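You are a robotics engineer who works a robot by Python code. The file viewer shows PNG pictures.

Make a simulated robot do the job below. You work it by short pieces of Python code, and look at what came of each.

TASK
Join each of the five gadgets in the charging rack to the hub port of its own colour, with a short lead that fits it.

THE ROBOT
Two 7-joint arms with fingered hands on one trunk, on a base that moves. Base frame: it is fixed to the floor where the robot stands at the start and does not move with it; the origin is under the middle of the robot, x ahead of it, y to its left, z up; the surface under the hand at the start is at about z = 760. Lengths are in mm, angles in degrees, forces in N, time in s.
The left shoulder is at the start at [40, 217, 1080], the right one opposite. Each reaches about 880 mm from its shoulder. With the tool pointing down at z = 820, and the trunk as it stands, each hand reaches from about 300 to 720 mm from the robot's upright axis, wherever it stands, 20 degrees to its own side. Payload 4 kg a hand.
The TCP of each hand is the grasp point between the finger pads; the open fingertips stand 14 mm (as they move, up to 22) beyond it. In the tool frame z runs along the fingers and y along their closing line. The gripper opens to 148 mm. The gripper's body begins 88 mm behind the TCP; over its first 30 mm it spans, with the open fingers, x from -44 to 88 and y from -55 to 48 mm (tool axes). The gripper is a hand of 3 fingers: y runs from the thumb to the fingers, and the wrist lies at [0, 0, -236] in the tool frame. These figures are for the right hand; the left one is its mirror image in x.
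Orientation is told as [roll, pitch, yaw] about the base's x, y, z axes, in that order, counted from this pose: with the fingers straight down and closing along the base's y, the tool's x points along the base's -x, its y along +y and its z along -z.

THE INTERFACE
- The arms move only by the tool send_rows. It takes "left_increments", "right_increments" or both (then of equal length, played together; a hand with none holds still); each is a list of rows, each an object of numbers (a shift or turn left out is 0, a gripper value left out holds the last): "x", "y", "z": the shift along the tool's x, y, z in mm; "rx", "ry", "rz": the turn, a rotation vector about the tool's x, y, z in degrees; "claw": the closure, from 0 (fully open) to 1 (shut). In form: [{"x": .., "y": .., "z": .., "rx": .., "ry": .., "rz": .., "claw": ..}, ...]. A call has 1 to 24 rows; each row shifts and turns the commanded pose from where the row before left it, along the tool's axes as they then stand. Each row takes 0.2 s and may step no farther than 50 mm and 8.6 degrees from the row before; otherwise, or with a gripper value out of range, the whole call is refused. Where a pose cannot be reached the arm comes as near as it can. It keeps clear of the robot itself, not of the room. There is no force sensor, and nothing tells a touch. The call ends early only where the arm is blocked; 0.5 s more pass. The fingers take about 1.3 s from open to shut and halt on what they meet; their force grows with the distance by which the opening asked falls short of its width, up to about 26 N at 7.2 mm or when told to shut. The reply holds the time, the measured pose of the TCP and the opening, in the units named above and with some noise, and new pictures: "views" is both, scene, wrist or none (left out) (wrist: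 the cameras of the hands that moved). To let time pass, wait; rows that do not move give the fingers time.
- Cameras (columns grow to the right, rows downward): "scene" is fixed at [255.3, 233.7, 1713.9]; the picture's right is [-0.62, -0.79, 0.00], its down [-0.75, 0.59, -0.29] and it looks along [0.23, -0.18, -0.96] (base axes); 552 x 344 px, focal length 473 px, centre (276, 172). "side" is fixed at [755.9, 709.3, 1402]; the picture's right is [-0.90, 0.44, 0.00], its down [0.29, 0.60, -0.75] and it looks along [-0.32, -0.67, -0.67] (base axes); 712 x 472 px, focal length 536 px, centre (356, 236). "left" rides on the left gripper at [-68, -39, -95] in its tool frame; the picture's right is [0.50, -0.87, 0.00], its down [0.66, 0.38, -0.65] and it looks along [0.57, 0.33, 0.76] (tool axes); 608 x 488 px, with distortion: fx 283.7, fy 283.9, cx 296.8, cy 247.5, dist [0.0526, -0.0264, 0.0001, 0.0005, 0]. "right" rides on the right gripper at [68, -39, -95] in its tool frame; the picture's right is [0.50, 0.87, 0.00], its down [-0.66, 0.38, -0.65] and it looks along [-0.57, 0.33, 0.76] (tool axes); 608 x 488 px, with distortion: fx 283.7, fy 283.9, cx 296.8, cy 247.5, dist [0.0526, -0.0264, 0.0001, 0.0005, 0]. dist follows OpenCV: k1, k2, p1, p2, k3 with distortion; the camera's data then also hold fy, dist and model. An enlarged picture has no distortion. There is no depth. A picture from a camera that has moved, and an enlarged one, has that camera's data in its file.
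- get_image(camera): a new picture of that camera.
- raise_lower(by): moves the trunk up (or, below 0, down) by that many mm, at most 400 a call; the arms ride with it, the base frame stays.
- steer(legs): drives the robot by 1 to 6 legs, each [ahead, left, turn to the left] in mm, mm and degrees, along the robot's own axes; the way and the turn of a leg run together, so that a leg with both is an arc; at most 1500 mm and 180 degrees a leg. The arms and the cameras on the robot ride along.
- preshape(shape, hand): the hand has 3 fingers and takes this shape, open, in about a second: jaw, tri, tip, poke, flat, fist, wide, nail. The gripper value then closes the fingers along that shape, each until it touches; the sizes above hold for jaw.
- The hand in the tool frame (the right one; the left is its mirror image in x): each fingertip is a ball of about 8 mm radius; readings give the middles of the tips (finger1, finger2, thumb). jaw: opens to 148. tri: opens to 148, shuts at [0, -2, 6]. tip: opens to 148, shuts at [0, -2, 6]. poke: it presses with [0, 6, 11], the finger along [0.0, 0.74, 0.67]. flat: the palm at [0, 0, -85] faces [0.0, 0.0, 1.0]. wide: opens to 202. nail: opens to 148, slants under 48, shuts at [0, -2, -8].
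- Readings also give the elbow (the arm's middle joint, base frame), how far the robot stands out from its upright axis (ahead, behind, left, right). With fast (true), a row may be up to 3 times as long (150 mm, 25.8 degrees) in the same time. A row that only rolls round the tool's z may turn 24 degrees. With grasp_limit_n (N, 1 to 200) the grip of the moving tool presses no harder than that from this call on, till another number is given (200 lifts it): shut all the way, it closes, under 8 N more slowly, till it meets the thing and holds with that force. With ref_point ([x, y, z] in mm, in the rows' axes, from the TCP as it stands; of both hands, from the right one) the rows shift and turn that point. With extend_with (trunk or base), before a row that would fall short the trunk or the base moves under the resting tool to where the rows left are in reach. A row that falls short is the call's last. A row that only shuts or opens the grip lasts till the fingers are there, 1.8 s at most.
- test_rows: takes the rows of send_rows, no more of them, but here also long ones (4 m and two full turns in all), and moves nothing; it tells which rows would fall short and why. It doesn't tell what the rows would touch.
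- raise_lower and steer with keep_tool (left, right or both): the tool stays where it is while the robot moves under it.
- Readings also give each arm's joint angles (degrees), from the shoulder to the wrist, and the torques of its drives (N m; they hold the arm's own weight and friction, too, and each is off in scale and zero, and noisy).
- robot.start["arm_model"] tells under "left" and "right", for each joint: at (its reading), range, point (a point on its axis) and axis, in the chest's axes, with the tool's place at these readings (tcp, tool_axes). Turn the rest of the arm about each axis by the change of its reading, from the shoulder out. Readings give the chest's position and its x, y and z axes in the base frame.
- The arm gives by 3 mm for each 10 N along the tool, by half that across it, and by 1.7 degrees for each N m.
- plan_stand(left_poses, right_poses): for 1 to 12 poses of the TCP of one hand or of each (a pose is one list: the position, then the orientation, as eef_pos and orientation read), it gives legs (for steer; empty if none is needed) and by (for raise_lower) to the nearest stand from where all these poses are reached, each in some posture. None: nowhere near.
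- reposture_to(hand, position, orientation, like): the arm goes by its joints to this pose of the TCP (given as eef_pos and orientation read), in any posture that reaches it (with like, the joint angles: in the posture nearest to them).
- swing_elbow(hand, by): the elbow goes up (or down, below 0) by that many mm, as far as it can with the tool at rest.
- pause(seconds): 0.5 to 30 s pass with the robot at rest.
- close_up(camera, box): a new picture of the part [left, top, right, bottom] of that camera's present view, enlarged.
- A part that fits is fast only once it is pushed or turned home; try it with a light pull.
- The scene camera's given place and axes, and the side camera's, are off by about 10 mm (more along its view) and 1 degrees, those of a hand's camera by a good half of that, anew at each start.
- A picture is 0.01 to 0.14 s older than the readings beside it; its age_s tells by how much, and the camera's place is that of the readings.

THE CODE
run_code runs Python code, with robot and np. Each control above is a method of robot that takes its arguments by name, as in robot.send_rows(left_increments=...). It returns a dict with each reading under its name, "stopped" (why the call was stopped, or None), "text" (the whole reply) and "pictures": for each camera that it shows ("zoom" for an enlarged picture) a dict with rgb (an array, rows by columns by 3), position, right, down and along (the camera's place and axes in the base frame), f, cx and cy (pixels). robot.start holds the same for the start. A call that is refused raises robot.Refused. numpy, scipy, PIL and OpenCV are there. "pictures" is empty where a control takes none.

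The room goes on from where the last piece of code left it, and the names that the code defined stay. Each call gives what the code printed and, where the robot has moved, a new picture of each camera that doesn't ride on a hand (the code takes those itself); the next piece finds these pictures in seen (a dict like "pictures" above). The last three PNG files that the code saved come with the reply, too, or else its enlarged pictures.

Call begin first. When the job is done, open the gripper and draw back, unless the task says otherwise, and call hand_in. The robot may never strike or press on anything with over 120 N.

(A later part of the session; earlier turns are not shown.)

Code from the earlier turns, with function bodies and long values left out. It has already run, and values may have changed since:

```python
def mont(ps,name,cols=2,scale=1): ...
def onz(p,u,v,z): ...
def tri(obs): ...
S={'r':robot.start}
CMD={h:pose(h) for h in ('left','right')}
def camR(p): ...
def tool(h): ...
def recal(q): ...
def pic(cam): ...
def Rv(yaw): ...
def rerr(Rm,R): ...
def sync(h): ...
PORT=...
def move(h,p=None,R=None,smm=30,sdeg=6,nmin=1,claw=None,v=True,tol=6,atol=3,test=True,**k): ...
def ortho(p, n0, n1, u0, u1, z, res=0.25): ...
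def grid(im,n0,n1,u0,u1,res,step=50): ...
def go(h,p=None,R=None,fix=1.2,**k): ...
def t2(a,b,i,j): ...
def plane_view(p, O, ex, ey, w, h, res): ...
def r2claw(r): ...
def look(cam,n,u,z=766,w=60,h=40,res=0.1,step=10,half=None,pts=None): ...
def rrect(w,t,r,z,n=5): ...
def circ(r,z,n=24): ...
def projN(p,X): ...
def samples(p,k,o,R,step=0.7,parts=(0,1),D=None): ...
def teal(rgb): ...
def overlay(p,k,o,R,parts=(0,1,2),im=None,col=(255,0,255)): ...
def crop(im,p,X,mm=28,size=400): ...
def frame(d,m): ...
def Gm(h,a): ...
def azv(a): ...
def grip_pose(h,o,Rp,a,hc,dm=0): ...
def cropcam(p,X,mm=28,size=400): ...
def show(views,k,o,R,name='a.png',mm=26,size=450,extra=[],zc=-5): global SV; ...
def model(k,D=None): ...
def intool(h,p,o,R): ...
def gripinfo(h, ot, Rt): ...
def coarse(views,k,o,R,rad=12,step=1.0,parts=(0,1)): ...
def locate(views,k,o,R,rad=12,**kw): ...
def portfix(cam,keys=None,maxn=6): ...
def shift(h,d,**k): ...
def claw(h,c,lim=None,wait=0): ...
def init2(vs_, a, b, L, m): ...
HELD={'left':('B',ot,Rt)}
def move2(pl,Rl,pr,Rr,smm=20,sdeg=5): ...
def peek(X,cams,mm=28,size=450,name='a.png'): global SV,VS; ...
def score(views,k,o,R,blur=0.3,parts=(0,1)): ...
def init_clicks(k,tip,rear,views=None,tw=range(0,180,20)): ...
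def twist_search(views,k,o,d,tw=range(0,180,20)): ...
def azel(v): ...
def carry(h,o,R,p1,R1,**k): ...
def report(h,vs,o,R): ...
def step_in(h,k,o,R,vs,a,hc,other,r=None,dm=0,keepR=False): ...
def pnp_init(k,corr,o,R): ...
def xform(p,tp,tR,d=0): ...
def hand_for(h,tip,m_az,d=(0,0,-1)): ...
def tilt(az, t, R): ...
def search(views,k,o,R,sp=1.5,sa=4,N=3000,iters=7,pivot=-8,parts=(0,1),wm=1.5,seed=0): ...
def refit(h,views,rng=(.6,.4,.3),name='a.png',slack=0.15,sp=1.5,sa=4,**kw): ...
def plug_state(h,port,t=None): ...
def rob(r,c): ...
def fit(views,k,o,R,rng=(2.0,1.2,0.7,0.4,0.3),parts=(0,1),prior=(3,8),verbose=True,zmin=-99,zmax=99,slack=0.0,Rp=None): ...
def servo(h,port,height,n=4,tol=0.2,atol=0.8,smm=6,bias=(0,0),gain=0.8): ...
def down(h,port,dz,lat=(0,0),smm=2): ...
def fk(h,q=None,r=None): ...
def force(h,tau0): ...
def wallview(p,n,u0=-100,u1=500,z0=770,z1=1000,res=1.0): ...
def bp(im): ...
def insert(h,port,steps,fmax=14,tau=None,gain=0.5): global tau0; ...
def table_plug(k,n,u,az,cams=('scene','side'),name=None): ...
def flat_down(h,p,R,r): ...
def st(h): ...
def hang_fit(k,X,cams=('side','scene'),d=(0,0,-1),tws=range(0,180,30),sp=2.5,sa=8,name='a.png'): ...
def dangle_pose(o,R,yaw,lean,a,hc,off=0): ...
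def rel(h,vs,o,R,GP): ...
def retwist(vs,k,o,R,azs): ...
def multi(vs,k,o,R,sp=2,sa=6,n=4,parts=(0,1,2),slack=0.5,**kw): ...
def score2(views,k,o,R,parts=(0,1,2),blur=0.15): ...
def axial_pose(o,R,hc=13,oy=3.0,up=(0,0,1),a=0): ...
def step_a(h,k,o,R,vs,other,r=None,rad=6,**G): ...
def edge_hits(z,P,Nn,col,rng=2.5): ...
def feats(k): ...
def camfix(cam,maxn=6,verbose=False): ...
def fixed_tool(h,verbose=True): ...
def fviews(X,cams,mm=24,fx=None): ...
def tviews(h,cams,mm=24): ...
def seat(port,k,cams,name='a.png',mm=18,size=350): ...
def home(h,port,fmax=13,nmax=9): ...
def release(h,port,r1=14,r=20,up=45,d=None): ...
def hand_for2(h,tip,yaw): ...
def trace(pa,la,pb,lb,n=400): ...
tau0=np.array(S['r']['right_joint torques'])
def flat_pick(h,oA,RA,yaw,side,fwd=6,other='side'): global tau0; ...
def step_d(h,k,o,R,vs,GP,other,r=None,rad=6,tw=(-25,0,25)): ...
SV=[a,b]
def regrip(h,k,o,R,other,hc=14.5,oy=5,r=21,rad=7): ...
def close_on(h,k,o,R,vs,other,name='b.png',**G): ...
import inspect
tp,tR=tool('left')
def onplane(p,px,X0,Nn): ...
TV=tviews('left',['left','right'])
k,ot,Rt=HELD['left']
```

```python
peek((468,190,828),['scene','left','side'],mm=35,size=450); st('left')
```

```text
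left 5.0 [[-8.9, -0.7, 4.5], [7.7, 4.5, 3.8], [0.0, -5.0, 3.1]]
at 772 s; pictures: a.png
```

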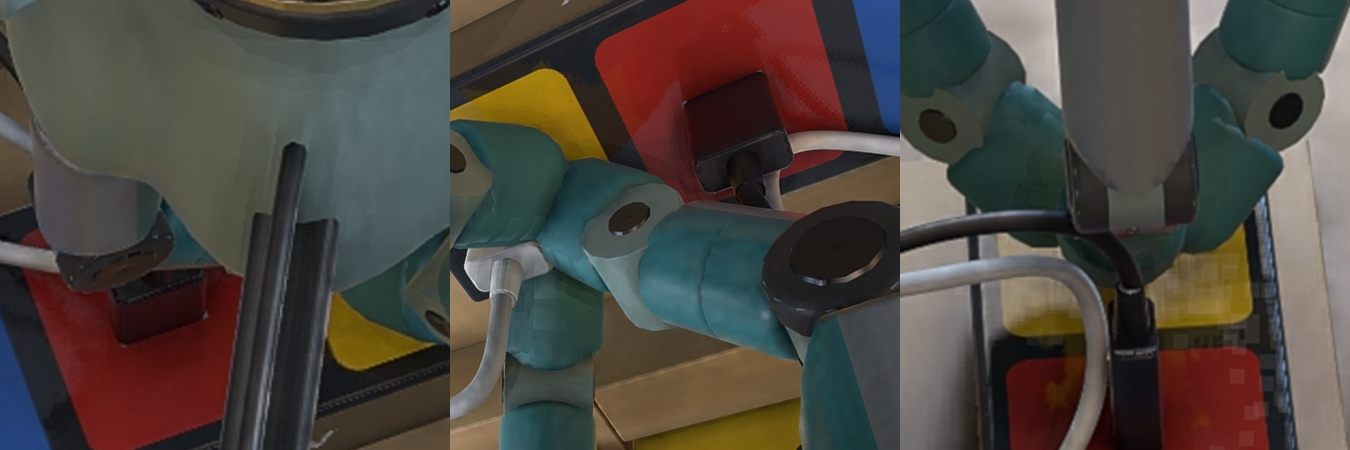

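```python
h='left'
print(force(h,tau0)); CMD[h]=tool(h)
move(h,CMD[h][0]+[0,0,5],smm=2,v=False,test=False,tol=15); print(force(h,tau0), plug_state(h,'hy')[0])
claw(h,r2claw(15)); print(force(h,tau0))
tp,tR,_=fixed_tool(h,verbose=False)[:3] if len(fixed_tool(h,verbose=False))>2 else (*fixed_tool(h,verbose=False),None)
print(tp)
seat('hy','A',['left','right'])
```

```text
[-0.91  3.98 16.64]
[1.01 1.92 9.41] [ 0.69  0.53 -8.88]
left width 15.7 [[-14.4, 7.7, 6.2], [13.5, 8.0, 6.0], [-0.1, -16.4, 5.5]]
[ 0.75 -2.96  2.29]
[466.86 165.12 816.66]
left fix [-0.88 -0.59  0.52 -0.08 -0.   -0.05] ['hr', 'hb', 'hy', 'ho'] 320 sd [0.05 0.04 0.08]
right fix [-0.15 -0.21  0.46  0.02  0.03 -0.  ] ['go', 'hy'] 81 sd [0.24 0.24 0.22]
at 774 s; pictures: scene, side, a.png
```

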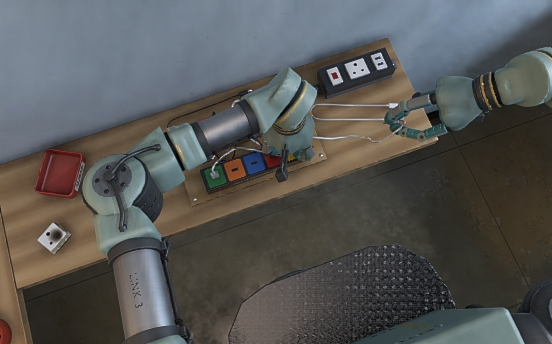

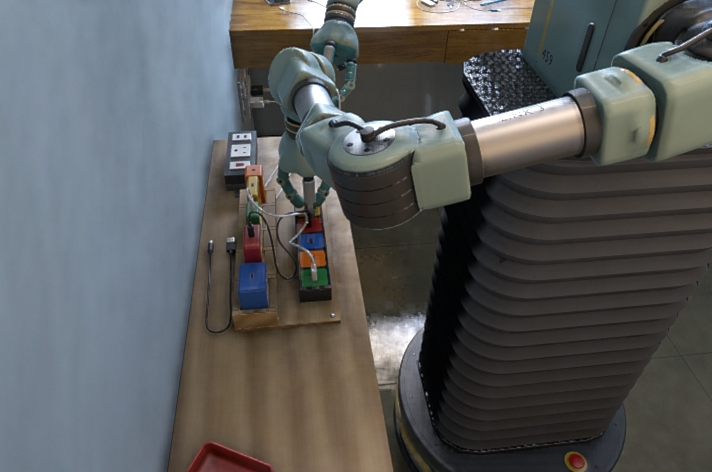

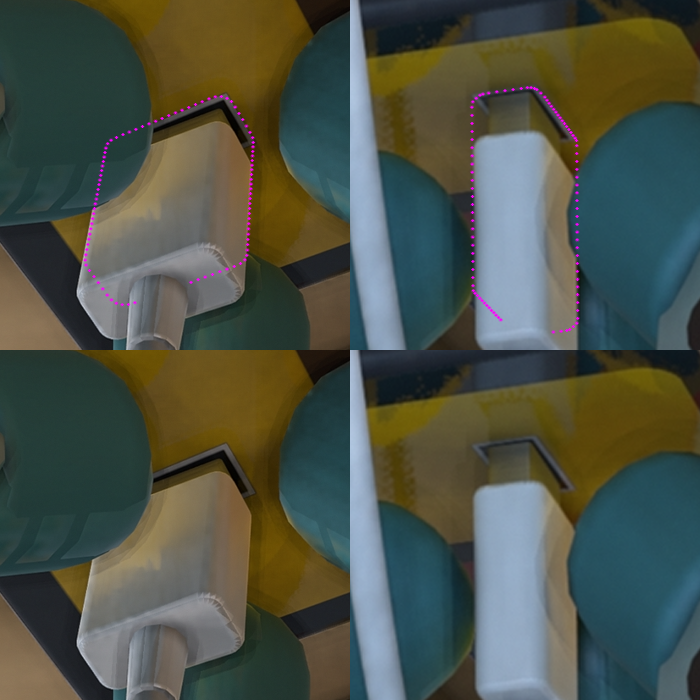

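```python
h='left'
sync(h); move(h,CMD[h][0]+[0,0,12],smm=3,v=False,test=False,tol=15)
def gofix(h,p,R,n=3,tol=0.5,smm=4):
    for i in range(n):
        tp,tR=fixed_tool(h,verbose=False)[:2]; e=np.array(p,float)-tp
        if np.linalg.norm(e)<tol and np.linalg.norm(rerr(tR,R))<1: break
        CMD[h]=(tp,tR); move(h,p,R,smm=smm,sdeg=3,v=False,test=False,tol=10)
    tp,tR=fixed_tool(h,verbose=False)[:2]; print(h,'fixed at',tp,rerr(tR,R)); sync(h); return tp
gofix(h,PORT['hy']+[0,0,37.5],Rv(180))
claw(h,1,6); 
seat('hy','A',['left','right'],mm=26)
```

```text
left fixed at [468.71 159.36 833.55] [-0.27  0.08  0.31]
left width 3.0 [[-8.5, 3.9, 5.8], [7.1, 3.1, 5.6], [-0.1, -8.9, 4.9]]
left fix [-0.43 -0.72  0.55  0.09  0.05  0.03] ['hr', 'hy', 'hb', 'gy', 'ho'] 413 sd [0.03 0.04 0.07]
right fix [-0.17 -0.29  0.3   0.09  0.05 -0.01] ['go', 'hy', 'hr', 'hb', 'ho'] 208 sd [0.19 0.21 0.19]
at 779 s; pictures: scene, side, a.png
```

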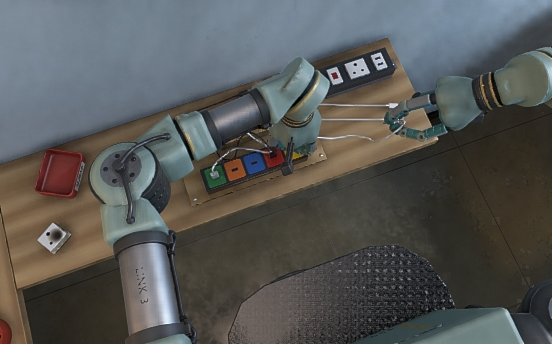

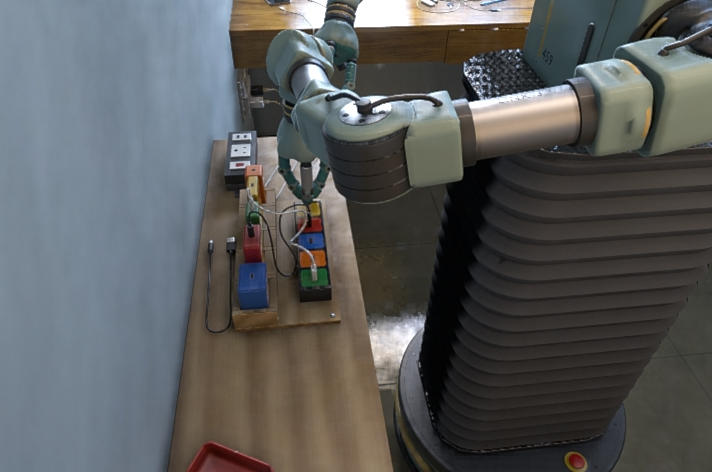

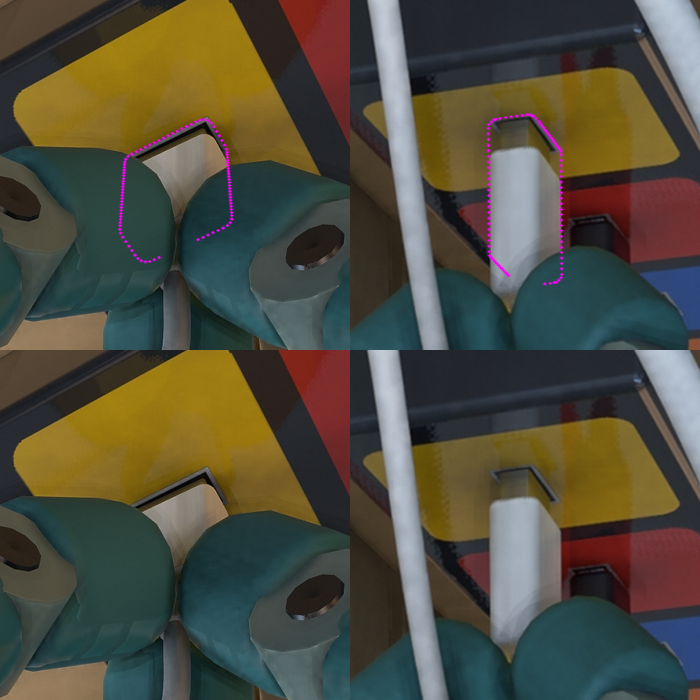

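```python
h='left'
claw(h,1,20,wait=2)
def press(h,port,steps,fmax=16,first=True):
    global tau0
    for i,dz in enumerate(steps):
        tp=fixed_tool(h,verbose=False)[0]; lat=np.clip((PORT[port]-tp)[:2]*0.4,-0.5,0.5)
        CMD[h]=tool(h); move(h,CMD[h][0]+[lat[0],lat[1],-dz],smm=2,v=False,test=False,tol=15,atol=6)
        if i==0 and first: tau0=np.array(S['r'][h+'_joint torques'])
        tp=fixed_tool(h,verbose=False)[0]; F=force(h,tau0); print(tp-PORT[port],'F',F,S['r'][h+'_gripper_width'])
        if F[2]>fmax: break
press(h,'hy',[0.8,2,2,2,2,2,2,2],fmax=13)
seat('hy','A',['left','right'],mm=22)
```

```text
left width 1.7 [[-7.8, 5.8, 6.4], [6.8, 2.2, 5.1], [0.3, -6.7, 4.8]]
[ 0.14 -0.34 37.08] F [-0. -0. -0.] 2.0
[-0.46  0.68 36.49] F [1.55 1.92 3.37] 1.8
[-0.26  0.57 36.41] F [0.44 2.99 5.86] 1.9
[-0.09  0.59 36.3 ] F [-0.43  3.3   9.22] 2.1
[ 0.09  0.65 36.05] F [-1.27  4.32 13.8 ] 2.3
left fix [ 0.64 -0.15  0.67  0.12  0.04  0.03] ['hr', 'hy', 'hb', 'gy', 'ho'] 413 sd [0.03 0.04 0.07]
right fix [-1.11  0.24  0.32  0.09  0.02 -0.01] ['go', 'hy', 'hr', 'hb', 'ho', 'gb'] 199 sd [0.19 0.2  0.19]
at 783 s; pictures: scene, side, a.png
```

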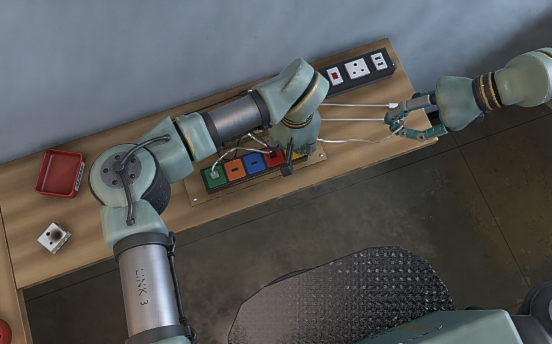

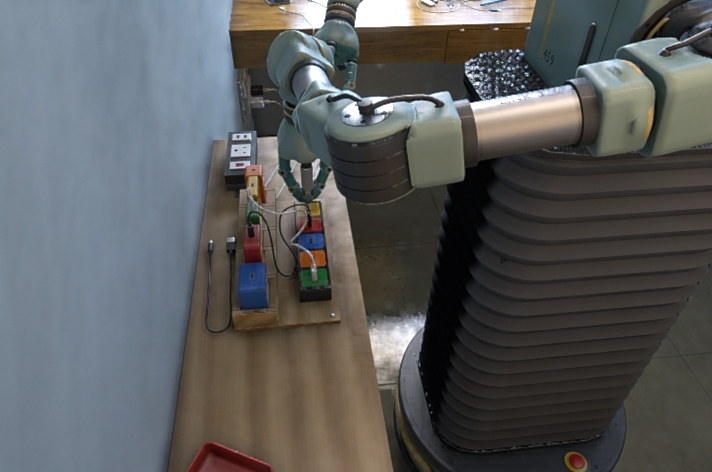

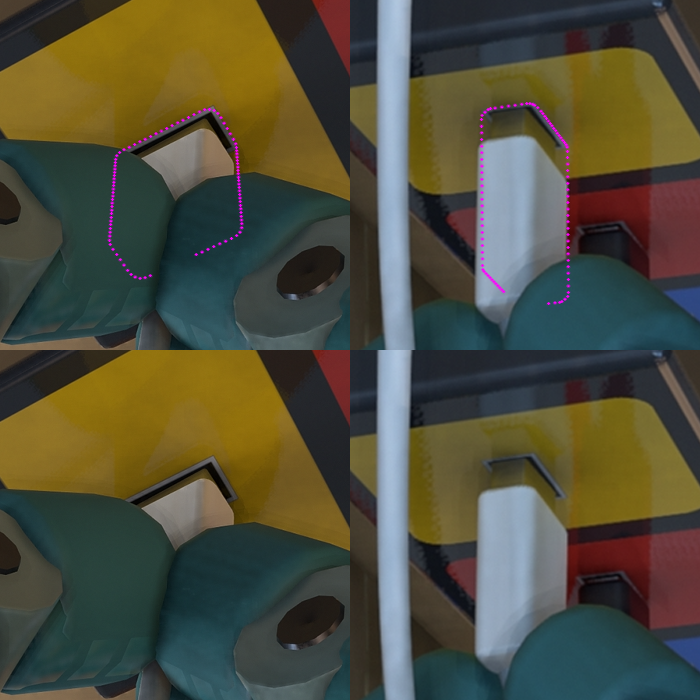

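```python
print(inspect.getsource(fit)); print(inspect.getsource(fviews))
X=PORT['hy']; vs=fviews(X+[0,0,12],['left','right','side'],20)
o,R=X+[0,0,4.3],frame((0,0,-1),azv(180))
o,R=search(vs[:2],'A',o,R,1.0,3)
o,R=fit(vs[:2],'A',o,R,rng=(.6,.4,.3),slack=0.15)
print(o-X,R[:,2],azel(R[:,1]))
show(vs,'A',o,R,mm=18,size=450,zc=-8)
```

```text
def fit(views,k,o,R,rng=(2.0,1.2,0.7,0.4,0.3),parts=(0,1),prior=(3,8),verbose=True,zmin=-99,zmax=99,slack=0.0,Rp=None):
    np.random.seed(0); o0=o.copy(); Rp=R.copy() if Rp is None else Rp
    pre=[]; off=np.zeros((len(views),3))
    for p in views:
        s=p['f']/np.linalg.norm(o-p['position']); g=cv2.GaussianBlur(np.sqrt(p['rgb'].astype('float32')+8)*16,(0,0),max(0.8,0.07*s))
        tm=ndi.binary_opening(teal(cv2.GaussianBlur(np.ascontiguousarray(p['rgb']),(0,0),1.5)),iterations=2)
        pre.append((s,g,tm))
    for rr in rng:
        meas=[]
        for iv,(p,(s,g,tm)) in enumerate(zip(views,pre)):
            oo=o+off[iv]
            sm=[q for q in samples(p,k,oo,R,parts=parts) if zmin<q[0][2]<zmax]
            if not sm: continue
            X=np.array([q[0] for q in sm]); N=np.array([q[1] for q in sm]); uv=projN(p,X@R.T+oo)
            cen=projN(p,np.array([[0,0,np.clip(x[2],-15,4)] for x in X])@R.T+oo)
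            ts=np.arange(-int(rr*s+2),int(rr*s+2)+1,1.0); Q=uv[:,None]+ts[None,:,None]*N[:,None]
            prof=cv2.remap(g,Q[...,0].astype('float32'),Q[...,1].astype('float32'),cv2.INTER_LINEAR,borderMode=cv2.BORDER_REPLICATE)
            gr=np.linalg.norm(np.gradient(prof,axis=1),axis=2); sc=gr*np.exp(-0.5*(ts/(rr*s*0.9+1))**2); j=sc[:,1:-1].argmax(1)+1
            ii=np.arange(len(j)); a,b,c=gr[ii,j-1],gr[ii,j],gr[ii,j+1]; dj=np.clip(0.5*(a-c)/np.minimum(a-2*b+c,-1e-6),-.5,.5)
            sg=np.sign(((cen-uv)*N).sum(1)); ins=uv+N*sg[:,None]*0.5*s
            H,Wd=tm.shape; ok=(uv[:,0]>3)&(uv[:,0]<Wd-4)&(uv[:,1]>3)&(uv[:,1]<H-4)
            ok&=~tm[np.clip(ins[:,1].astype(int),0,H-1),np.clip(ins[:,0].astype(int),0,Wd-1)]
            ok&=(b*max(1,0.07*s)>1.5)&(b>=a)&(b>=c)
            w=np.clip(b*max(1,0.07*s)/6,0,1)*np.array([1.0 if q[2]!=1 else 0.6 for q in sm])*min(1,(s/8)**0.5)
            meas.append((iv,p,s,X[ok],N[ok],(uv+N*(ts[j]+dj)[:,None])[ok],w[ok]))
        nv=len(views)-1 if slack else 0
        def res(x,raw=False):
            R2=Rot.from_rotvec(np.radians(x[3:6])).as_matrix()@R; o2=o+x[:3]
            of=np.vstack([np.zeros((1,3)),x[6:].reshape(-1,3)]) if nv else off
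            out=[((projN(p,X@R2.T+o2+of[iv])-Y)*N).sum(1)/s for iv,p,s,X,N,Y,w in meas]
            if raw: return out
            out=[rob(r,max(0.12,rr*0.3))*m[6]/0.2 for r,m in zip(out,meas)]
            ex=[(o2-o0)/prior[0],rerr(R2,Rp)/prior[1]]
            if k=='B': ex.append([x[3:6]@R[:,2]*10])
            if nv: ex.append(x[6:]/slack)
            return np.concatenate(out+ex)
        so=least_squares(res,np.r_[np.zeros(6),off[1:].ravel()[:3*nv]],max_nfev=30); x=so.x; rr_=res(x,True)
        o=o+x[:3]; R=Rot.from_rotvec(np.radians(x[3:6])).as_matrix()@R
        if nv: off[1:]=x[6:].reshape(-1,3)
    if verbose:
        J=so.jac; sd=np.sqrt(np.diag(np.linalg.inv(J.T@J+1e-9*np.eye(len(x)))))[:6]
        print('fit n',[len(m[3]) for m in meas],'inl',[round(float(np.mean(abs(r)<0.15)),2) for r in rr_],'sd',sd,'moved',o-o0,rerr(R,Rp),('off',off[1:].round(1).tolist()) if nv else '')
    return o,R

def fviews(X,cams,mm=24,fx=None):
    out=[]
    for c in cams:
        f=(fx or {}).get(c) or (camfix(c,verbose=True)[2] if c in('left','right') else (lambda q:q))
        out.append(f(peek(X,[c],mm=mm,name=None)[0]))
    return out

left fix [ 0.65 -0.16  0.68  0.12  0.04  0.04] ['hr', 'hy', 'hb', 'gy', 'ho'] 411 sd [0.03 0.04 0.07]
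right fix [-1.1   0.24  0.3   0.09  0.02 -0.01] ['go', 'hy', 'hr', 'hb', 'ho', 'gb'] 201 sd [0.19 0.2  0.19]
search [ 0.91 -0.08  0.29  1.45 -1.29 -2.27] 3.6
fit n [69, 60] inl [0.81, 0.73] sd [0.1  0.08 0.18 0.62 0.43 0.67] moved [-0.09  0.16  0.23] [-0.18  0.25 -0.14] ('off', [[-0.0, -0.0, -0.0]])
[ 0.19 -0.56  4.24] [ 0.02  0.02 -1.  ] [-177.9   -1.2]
at 783 s; pictures: a.png
```

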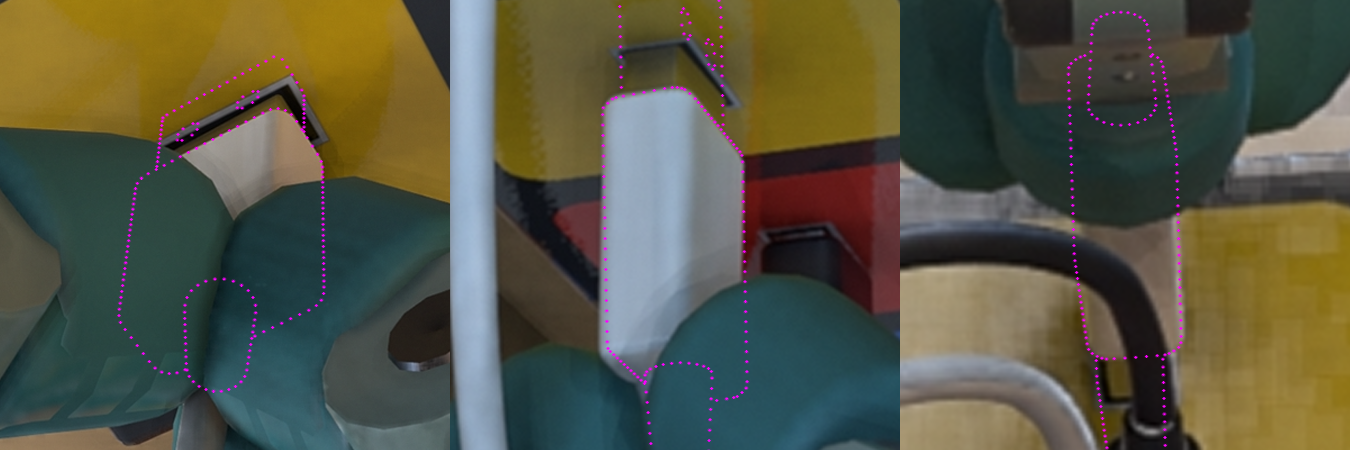

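```python
h='left'
CMD[h]=tool(h); move(h,CMD[h][0]+[0.3,0.8,0],smm=2,v=False,test=False,tol=15,atol=6); print(force(h,tau0))
for i in range(3):
    CMD[h]=tool(h); move(h,CMD[h][0]+[0,0.1,-1.5],smm=2,v=False,test=False,tol=15,atol=6)
    tp=fixed_tool(h,verbose=False)[0]; F=force(h,tau0); print(tp-PORT['hy'],'F',F,S['r'][h+'_gripper_width'])
    if F[2]>19 or (tp-PORT['hy'])[2]<33: break
seat('hy','A',['left','right'],mm=22)
```

```text
[-0.86  4.19 13.97]
[-0.02  0.88 35.69] F [-0.81  4.61 17.76] 2.6
[ 0.17  1.11 35.33] F [-0.7   5.8  18.76] 2.5
[ 0.55  1.62 31.22] F [ 0.04  4.43 14.16] 2.5
left fix [-0.53  0.19  0.4   0.11  0.02 -0.03] ['hr', 'hy', 'hb', 'gy', 'ho'] 397 sd [0.03 0.04 0.07]
right fix [-0.96  0.22  0.34  0.07  0.03  0.01] ['go', 'hy', 'hr', 'hb', 'ho', 'gb'] 147 sd [0.2  0.2  0.18]
at 785 s; pictures: scene, side, a.png
```

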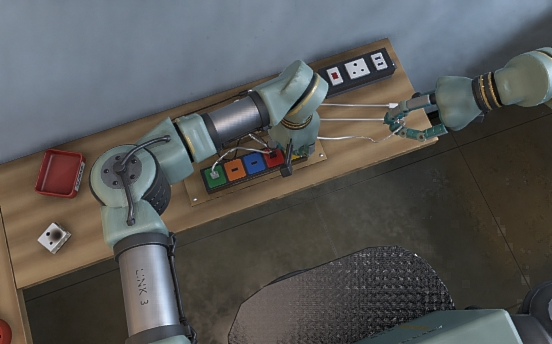

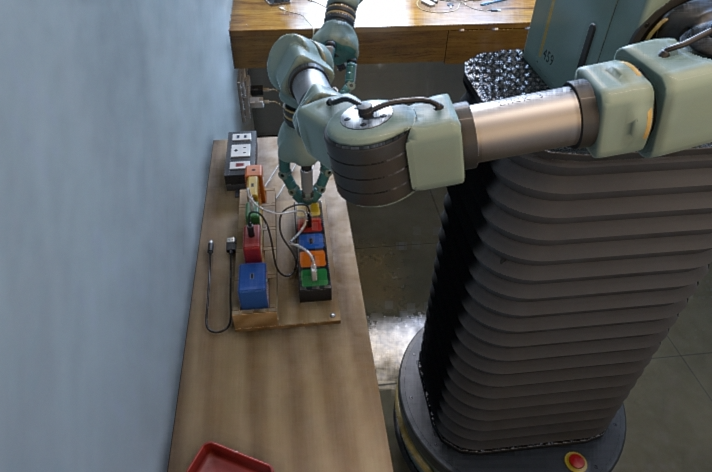

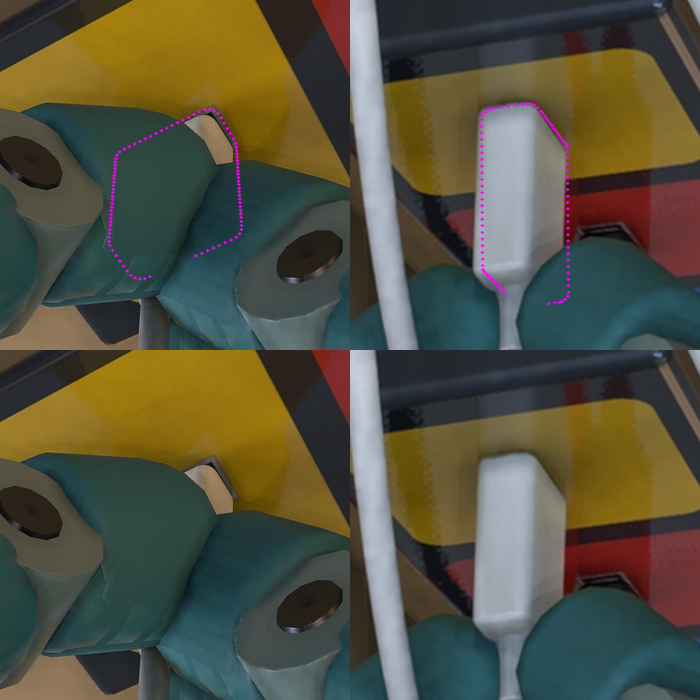

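```python
release('left','hy',r1=15,r=22,up=50,d=(0,15,0))
seat('hy','A',['left','right'],mm=22)
mont([pic('left'),pic('right')],'b.png')
```

```text
[0.34 2.01 2.15]
left width 13.8 [[-13.4, 8.6, 5.7], [13.3, 8.4, 6.7], [0.3, -15.0, 5.6]]
left width 26.4 [[-19.0, 11.1, 6.2], [19.3, 11.0, 5.7], [0.6, -22.0, 6.5]]
left fix [ 0.22 -0.11 -0.56  0.09 -0.   -0.04] ['gy', 'hr', 'hb', 'hy', 'ho', 'hg'] 495 sd [0.08 0.07 0.07]
right fix [-0.41  0.31 -0.2   0.08  0.08  0.05] ['go', 'hy', 'hr', 'hb', 'ho'] 243 sd [0.18 0.21 0.18]
at 791 s; pictures: scene, side, a.png, b.png
```

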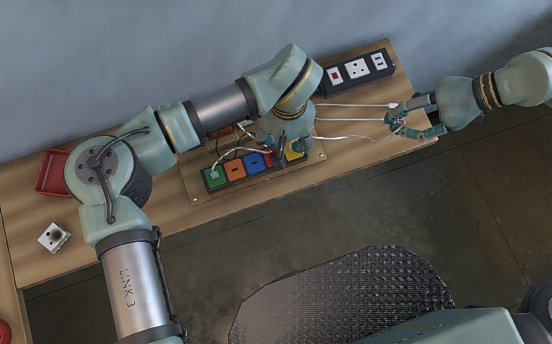

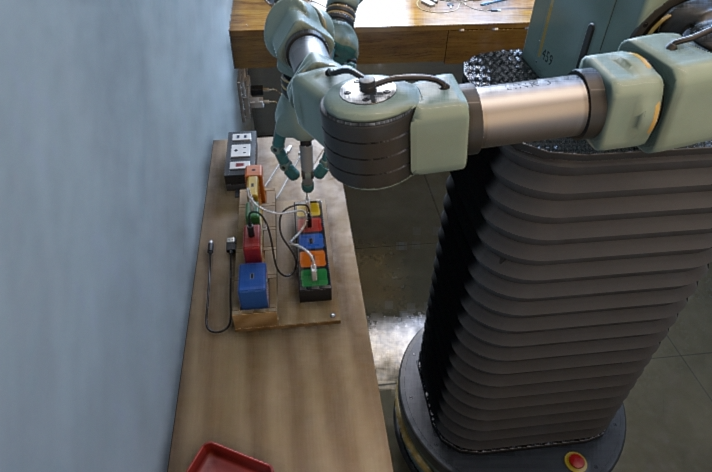

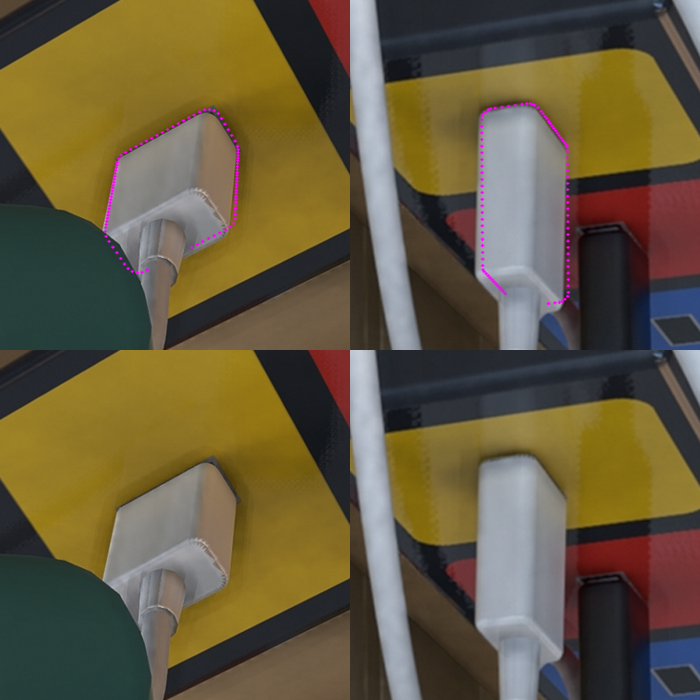

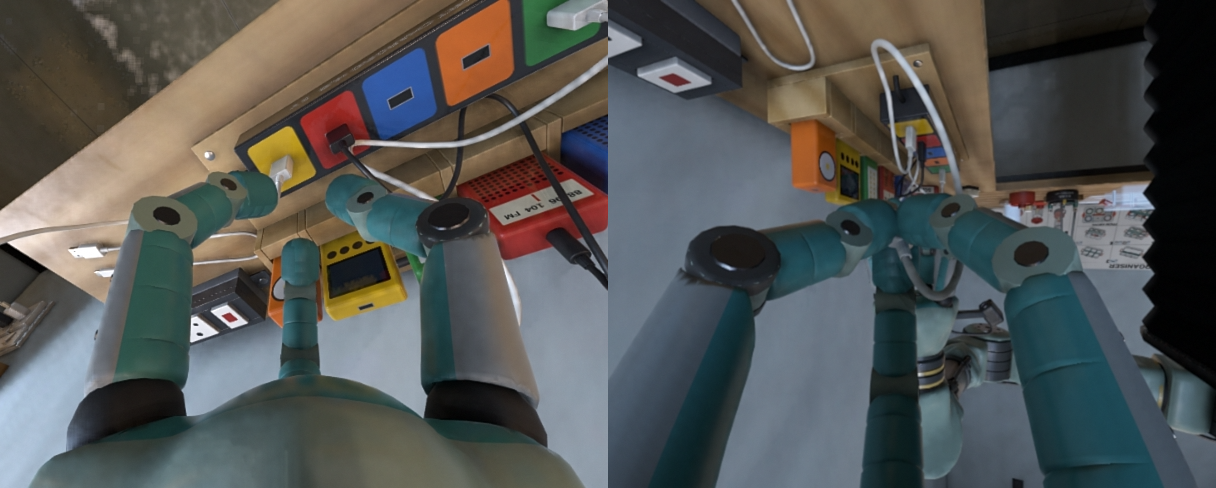

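```python
go('left',(455,200,965),Rv(178),smm=15)
claw('left',r2claw(45))
go('left',(425,335,955),tilt(-50,38,Rv(160)))
p,R=hand_for2('right',PORT['gy']+[0,0,35],0); print(p,R)
go('right',(470,60,975),tilt(80,30,Rv(20)),smm=20)
mont([pic('left'),pic('right')],'b.png')
```

```text
left at [455.02 200.47 964.86] err [ 0.02  0.47 -0.14] [ 0.08 -0.18 -0.14] j [93.3, 9.8, -86.6, 96.2, -124.6, 114.6, 136.5]
left width 72.6 [[-37.6, 22.0, 6.1], [38.9, 21.9, 6.1], [-0.3, -45.0, 5.9]]
left at [424.63 334.84 955.23] err [-0.37 -0.16  0.23] [ 0.    0.24 -0.19] j [75.0, 53.0, -75.5, 139.8, -139.2, 79.8, 135.4]
[558.   173.73 928.05] [[-1.   -0.02 -0.01]
 [-0.02  0.94  0.34]
 [-0.    0.34 -0.94]]
right at [470.55  59.53 974.87] err [ 0.55 -0.47 -0.13] [-0.07 -0.09  0.04] j [87.3, 55.4, -82.2, 112.9, -100.6, 80.5, 102.6]
at 799 s; pictures: scene, side, b.png
```

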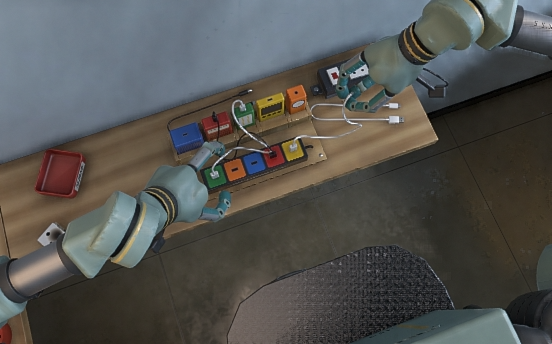

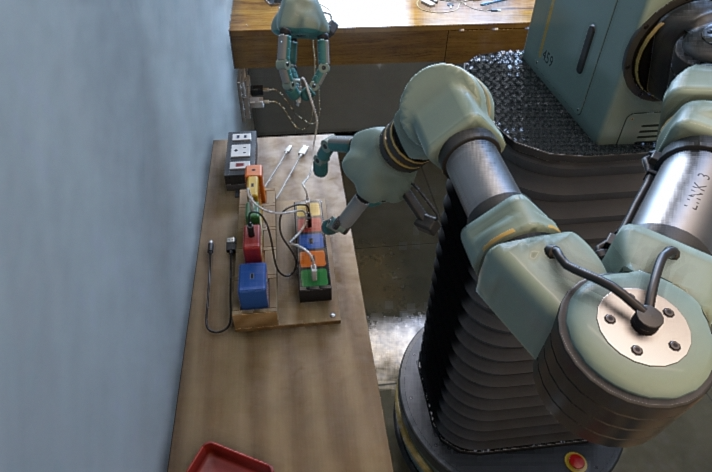

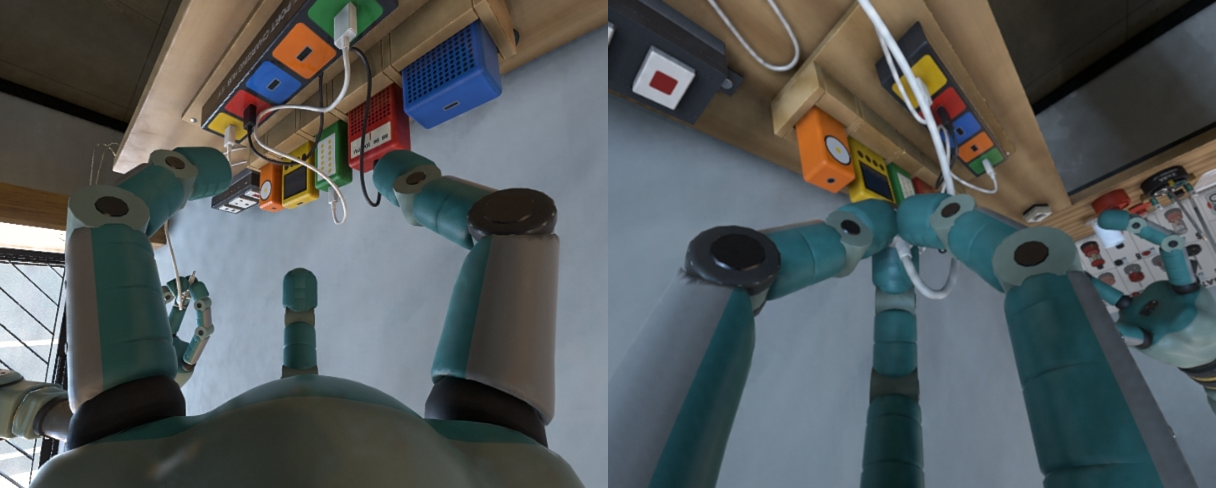

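```python
go('right',p+[-25,-25,45],R,smm=15)
go('right',p,R,smm=12)
TV=tviews('right',['right','side','left'],mm=20); refit('right',TV,sp=2,sa=6)
mont([pic('left'),pic('right')],'b.png')
```

```text
right at [533.89 148.63 973.33] err [ 0.89 -0.1   0.28] [0.28 0.26 0.04] j [92.3, 31.8, -87.6, 91.8, -104.7, 91.3, 121.0]
right at [557.43 174.41 925.74] err [-0.57  0.68 -2.31] [-0.18 -0.05  0.16] j [88.0, 26.4, -89.0, 84.3, -106.7, 87.4, 119.6]
right fix [-0.44 -1.16  1.1   0.09 -0.06 -0.09] ['go', 'gy', 'hb', 'ho', 'gb'] 323 sd [0.08 0.04 0.09]
left fix [-0.7   0.37  0.85 -0.05  0.04 -0.  ] ['hg', 'ho', 'gb', 'hb', 'hr', 'gy'] 471 sd [0.14 0.12 0.14]
search [-0.65 -0.35  0.91 -0.3  -2.73 -3.34] 3.5
fit n [15, 51, 54] inl [0.87, 0.71, 0.81] sd [0.1  0.15 0.12 1.01 0.68 0.9 ] moved [ 0.   -0.01 -0.16] [-1.61  1.1  -2.81] ('off', [[0.1, -0.0, -0.0], [-0.1, 0.1, -0.0]])
right held [-0.37 -3.31 17.98] axis [ 0.01 -0.26  0.96] m [-5. -2.] tip [-0.29 -5.16 24.73]
at 805 s; pictures: scene, side, a.png, b.png
```

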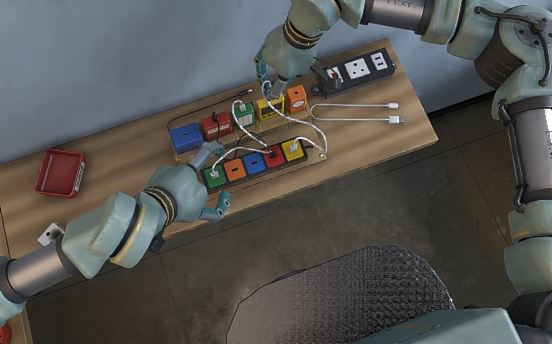

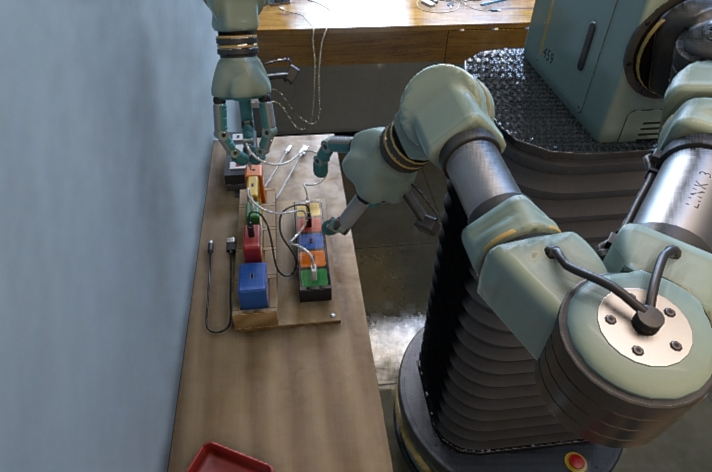

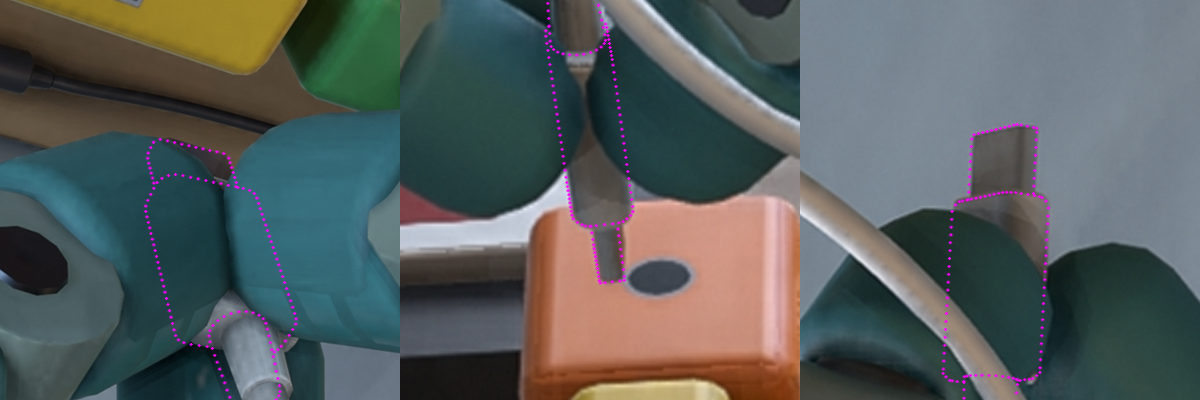

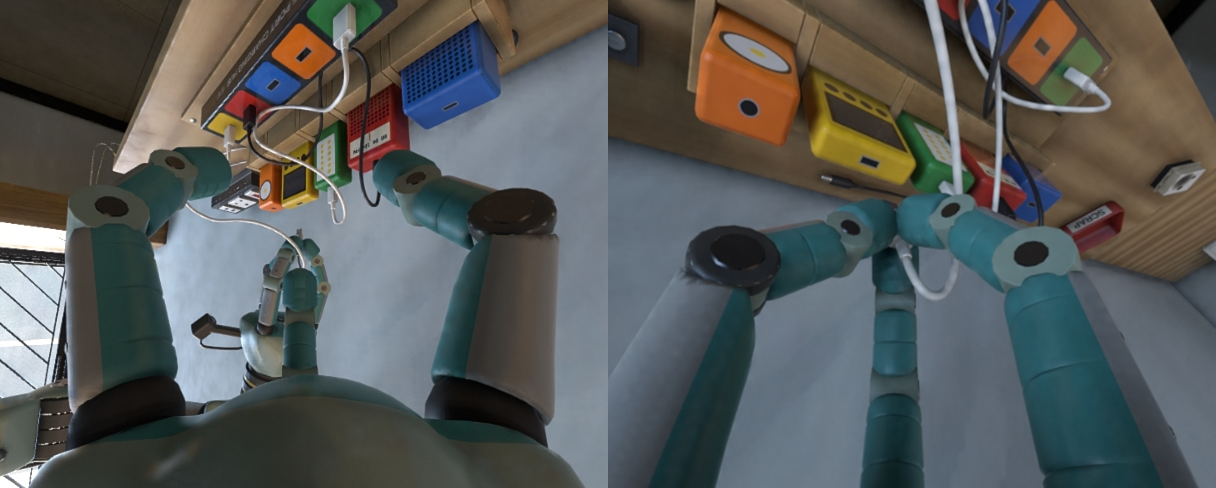

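```python
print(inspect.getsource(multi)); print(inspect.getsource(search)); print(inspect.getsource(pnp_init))
go('left',(440,320,945),tilt(-35,50,Rv(165)))
TV=tviews('right',['right','side','left'],mm=30)
k,ot,Rt=HELD['right']; show(TV,k,ot,Rt,mm=24,size=500,zc=-10)
```

```text
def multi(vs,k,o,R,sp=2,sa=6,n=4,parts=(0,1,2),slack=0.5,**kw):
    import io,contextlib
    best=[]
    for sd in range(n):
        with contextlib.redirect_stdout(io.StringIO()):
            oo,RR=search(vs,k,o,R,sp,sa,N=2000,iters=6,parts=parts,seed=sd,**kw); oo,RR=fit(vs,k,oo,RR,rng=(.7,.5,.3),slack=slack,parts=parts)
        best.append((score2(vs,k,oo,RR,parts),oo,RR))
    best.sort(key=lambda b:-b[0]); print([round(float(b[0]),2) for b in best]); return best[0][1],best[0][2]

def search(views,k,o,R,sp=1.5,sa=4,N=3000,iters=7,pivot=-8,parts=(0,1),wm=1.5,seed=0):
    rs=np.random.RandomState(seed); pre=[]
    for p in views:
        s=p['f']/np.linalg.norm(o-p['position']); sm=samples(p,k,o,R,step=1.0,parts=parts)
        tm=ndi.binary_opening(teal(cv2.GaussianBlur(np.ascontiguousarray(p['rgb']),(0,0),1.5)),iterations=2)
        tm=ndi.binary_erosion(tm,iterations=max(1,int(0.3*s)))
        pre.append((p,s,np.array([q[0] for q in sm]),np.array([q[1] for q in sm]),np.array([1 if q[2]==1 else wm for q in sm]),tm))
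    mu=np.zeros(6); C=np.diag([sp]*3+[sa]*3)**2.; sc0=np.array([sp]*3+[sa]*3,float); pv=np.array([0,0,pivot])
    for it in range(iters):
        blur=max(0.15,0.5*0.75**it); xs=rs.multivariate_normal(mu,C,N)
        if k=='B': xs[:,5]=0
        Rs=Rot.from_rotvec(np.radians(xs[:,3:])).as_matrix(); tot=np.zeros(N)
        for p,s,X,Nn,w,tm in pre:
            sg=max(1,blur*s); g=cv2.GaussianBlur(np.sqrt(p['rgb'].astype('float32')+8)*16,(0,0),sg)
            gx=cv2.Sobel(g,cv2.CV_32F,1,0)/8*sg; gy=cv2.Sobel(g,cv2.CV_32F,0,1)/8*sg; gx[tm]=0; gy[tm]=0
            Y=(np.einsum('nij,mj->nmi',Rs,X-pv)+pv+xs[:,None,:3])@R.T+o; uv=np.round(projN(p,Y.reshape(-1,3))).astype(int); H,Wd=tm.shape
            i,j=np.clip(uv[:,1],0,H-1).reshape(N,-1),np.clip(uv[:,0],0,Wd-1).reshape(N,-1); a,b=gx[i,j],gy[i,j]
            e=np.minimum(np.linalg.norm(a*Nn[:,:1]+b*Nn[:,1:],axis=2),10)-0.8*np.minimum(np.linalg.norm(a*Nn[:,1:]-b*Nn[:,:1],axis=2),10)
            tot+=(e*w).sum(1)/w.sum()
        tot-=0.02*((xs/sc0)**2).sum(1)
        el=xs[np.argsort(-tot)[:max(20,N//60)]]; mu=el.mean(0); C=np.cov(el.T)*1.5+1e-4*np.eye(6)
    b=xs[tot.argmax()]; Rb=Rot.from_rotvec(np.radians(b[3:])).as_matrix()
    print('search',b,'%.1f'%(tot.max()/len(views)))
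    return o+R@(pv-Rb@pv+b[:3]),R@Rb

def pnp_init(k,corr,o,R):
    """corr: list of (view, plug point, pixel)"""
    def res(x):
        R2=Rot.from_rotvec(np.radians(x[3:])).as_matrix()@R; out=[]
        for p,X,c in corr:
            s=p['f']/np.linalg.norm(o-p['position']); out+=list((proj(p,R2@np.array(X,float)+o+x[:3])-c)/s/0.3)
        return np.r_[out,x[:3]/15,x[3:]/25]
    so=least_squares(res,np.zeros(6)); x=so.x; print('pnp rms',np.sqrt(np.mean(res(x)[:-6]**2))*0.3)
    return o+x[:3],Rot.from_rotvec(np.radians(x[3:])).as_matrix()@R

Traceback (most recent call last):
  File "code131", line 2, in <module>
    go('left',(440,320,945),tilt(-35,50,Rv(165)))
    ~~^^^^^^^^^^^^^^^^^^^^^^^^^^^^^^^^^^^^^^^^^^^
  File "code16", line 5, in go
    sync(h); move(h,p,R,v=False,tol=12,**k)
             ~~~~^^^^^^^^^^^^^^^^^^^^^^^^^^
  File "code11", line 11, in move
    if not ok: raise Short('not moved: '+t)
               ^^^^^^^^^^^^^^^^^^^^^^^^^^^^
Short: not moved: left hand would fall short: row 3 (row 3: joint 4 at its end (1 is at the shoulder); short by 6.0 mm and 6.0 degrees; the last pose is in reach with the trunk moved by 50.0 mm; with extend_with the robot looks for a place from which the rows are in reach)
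at 805 s; pictures: scene, side
```

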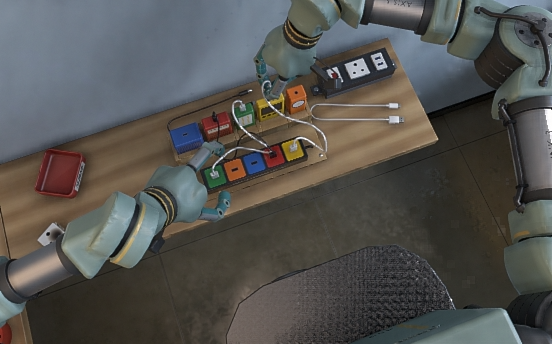

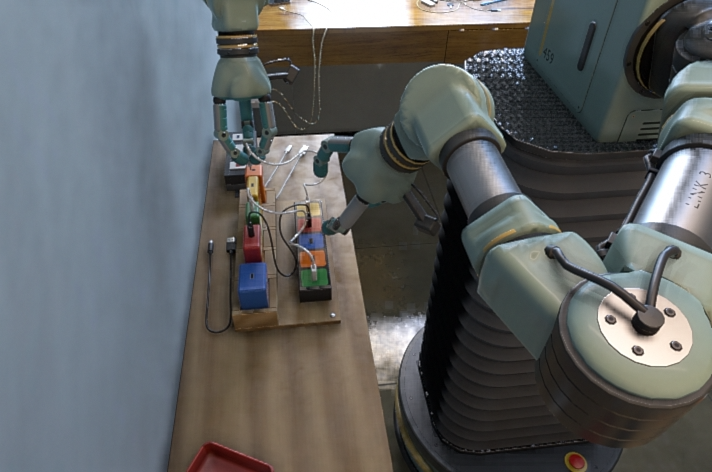

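```python
TV=tviews('right',['right','side','left'],mm=30)
k,ot,Rt=HELD['right']
ot,Rt=multi(TV,k,ot,Rt,sp=1.0,sa=5,n=4,slack=0.2); ot,Rt=fit(TV,k,ot,Rt,rng=(.5,.3),slack=0.2,parts=(0,1,2)); print(ot,Rt[:,2],azel(Rt[:,1]))
show(TV,k,ot,Rt,mm=24,size=500,zc=-10)
```

```text
right fix [-0.45 -1.15  1.11  0.09 -0.06 -0.09] ['go', 'gy', 'hb', 'ho', 'gb'] 323 sd [0.08 0.03 0.09]
left fix [-0.7   0.37  0.86 -0.04  0.04  0.  ] ['hg', 'ho', 'gb', 'hb', 'hr', 'gy'] 471 sd [0.14 0.12 0.14]
[2.7, 2.68, 2.64, 2.6]
fit n [44, 77, 67] inl [0.77, 0.52, 0.63] sd [0.1  0.11 0.13 0.28 0.35 1.01] moved [ 0.02 -0.03 -0.05] [ 0.22 -0.08  0.69] ('off', [[0.1, -0.0, -0.0], [-0.1, 0.0, 0.0]])
[-0.4  -3.11 18.08] [ 0.01 -0.31  0.95] [-4.7 -2.4]
at 805 s; pictures: a.png
```

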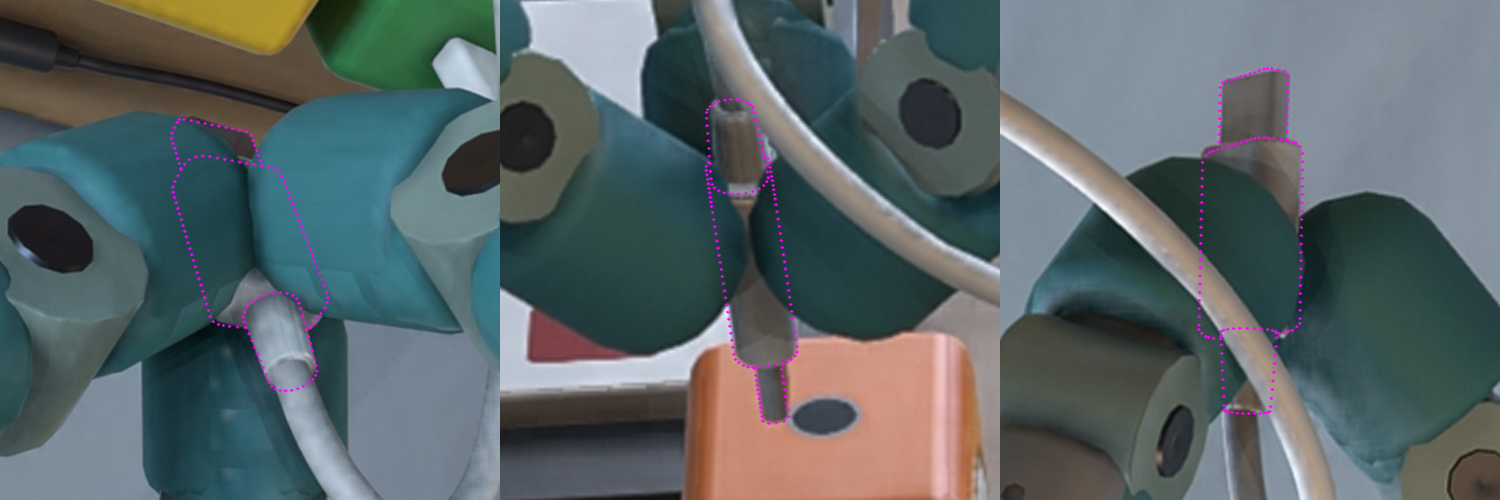

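```python
HELD['right']=(k,ot,Rt)
servo('right','gy',8,n=3)
TV=tviews('right',['right','side','left'],mm=26); refit('right',TV,sp=0,prior=(0.3,1.5),parts=(0,1,2),name=None)
k,ot,Rt=HELD['right']; show(TV,k,ot,Rt,mm=22,size=500,zc=-3)
```

```text
tip-port [-0.59  0.87 33.16] ang [1.33 0.6  6.24]
 tip-port [-0.38  0.1   8.01] ang [ 0.45  0.39 -0.19]
 tip-port [-0.44  0.04  7.87] ang [ 0.46  0.41 -0.18]
 tip-port [-0.43  0.01  7.88] ang [ 0.46  0.42 -0.18]
right fix [-0.05 -0.49 -1.01  0.09  0.01 -0.01] ['go', 'gy', 'ho', 'gb'] 224 sd [0.07 0.03 0.07]
left fix [-0.67  0.36  0.82 -0.05  0.03 -0.  ] ['hg', 'ho', 'gb', 'hb', 'hr', 'gy'] 470 sd [0.13 0.12 0.14]
fit n [44, 52, 70] inl [0.75, 0.56, 0.49] sd [0.1  0.1  0.1  0.28 0.32 1.16] moved [-0.03  0.04 -0.05] [-0.6  -0.54 -0.54] ('off', [[0.1, -0.0, 0.0], [0.0, -0.0, 0.1]])
right held [-0.43 -3.07 18.02] axis [ 0.   -0.3   0.95] m [-5.3 -1.8] tip [-0.42 -5.19 24.7 ]
at 807 s; pictures: scene, side, a.png
```

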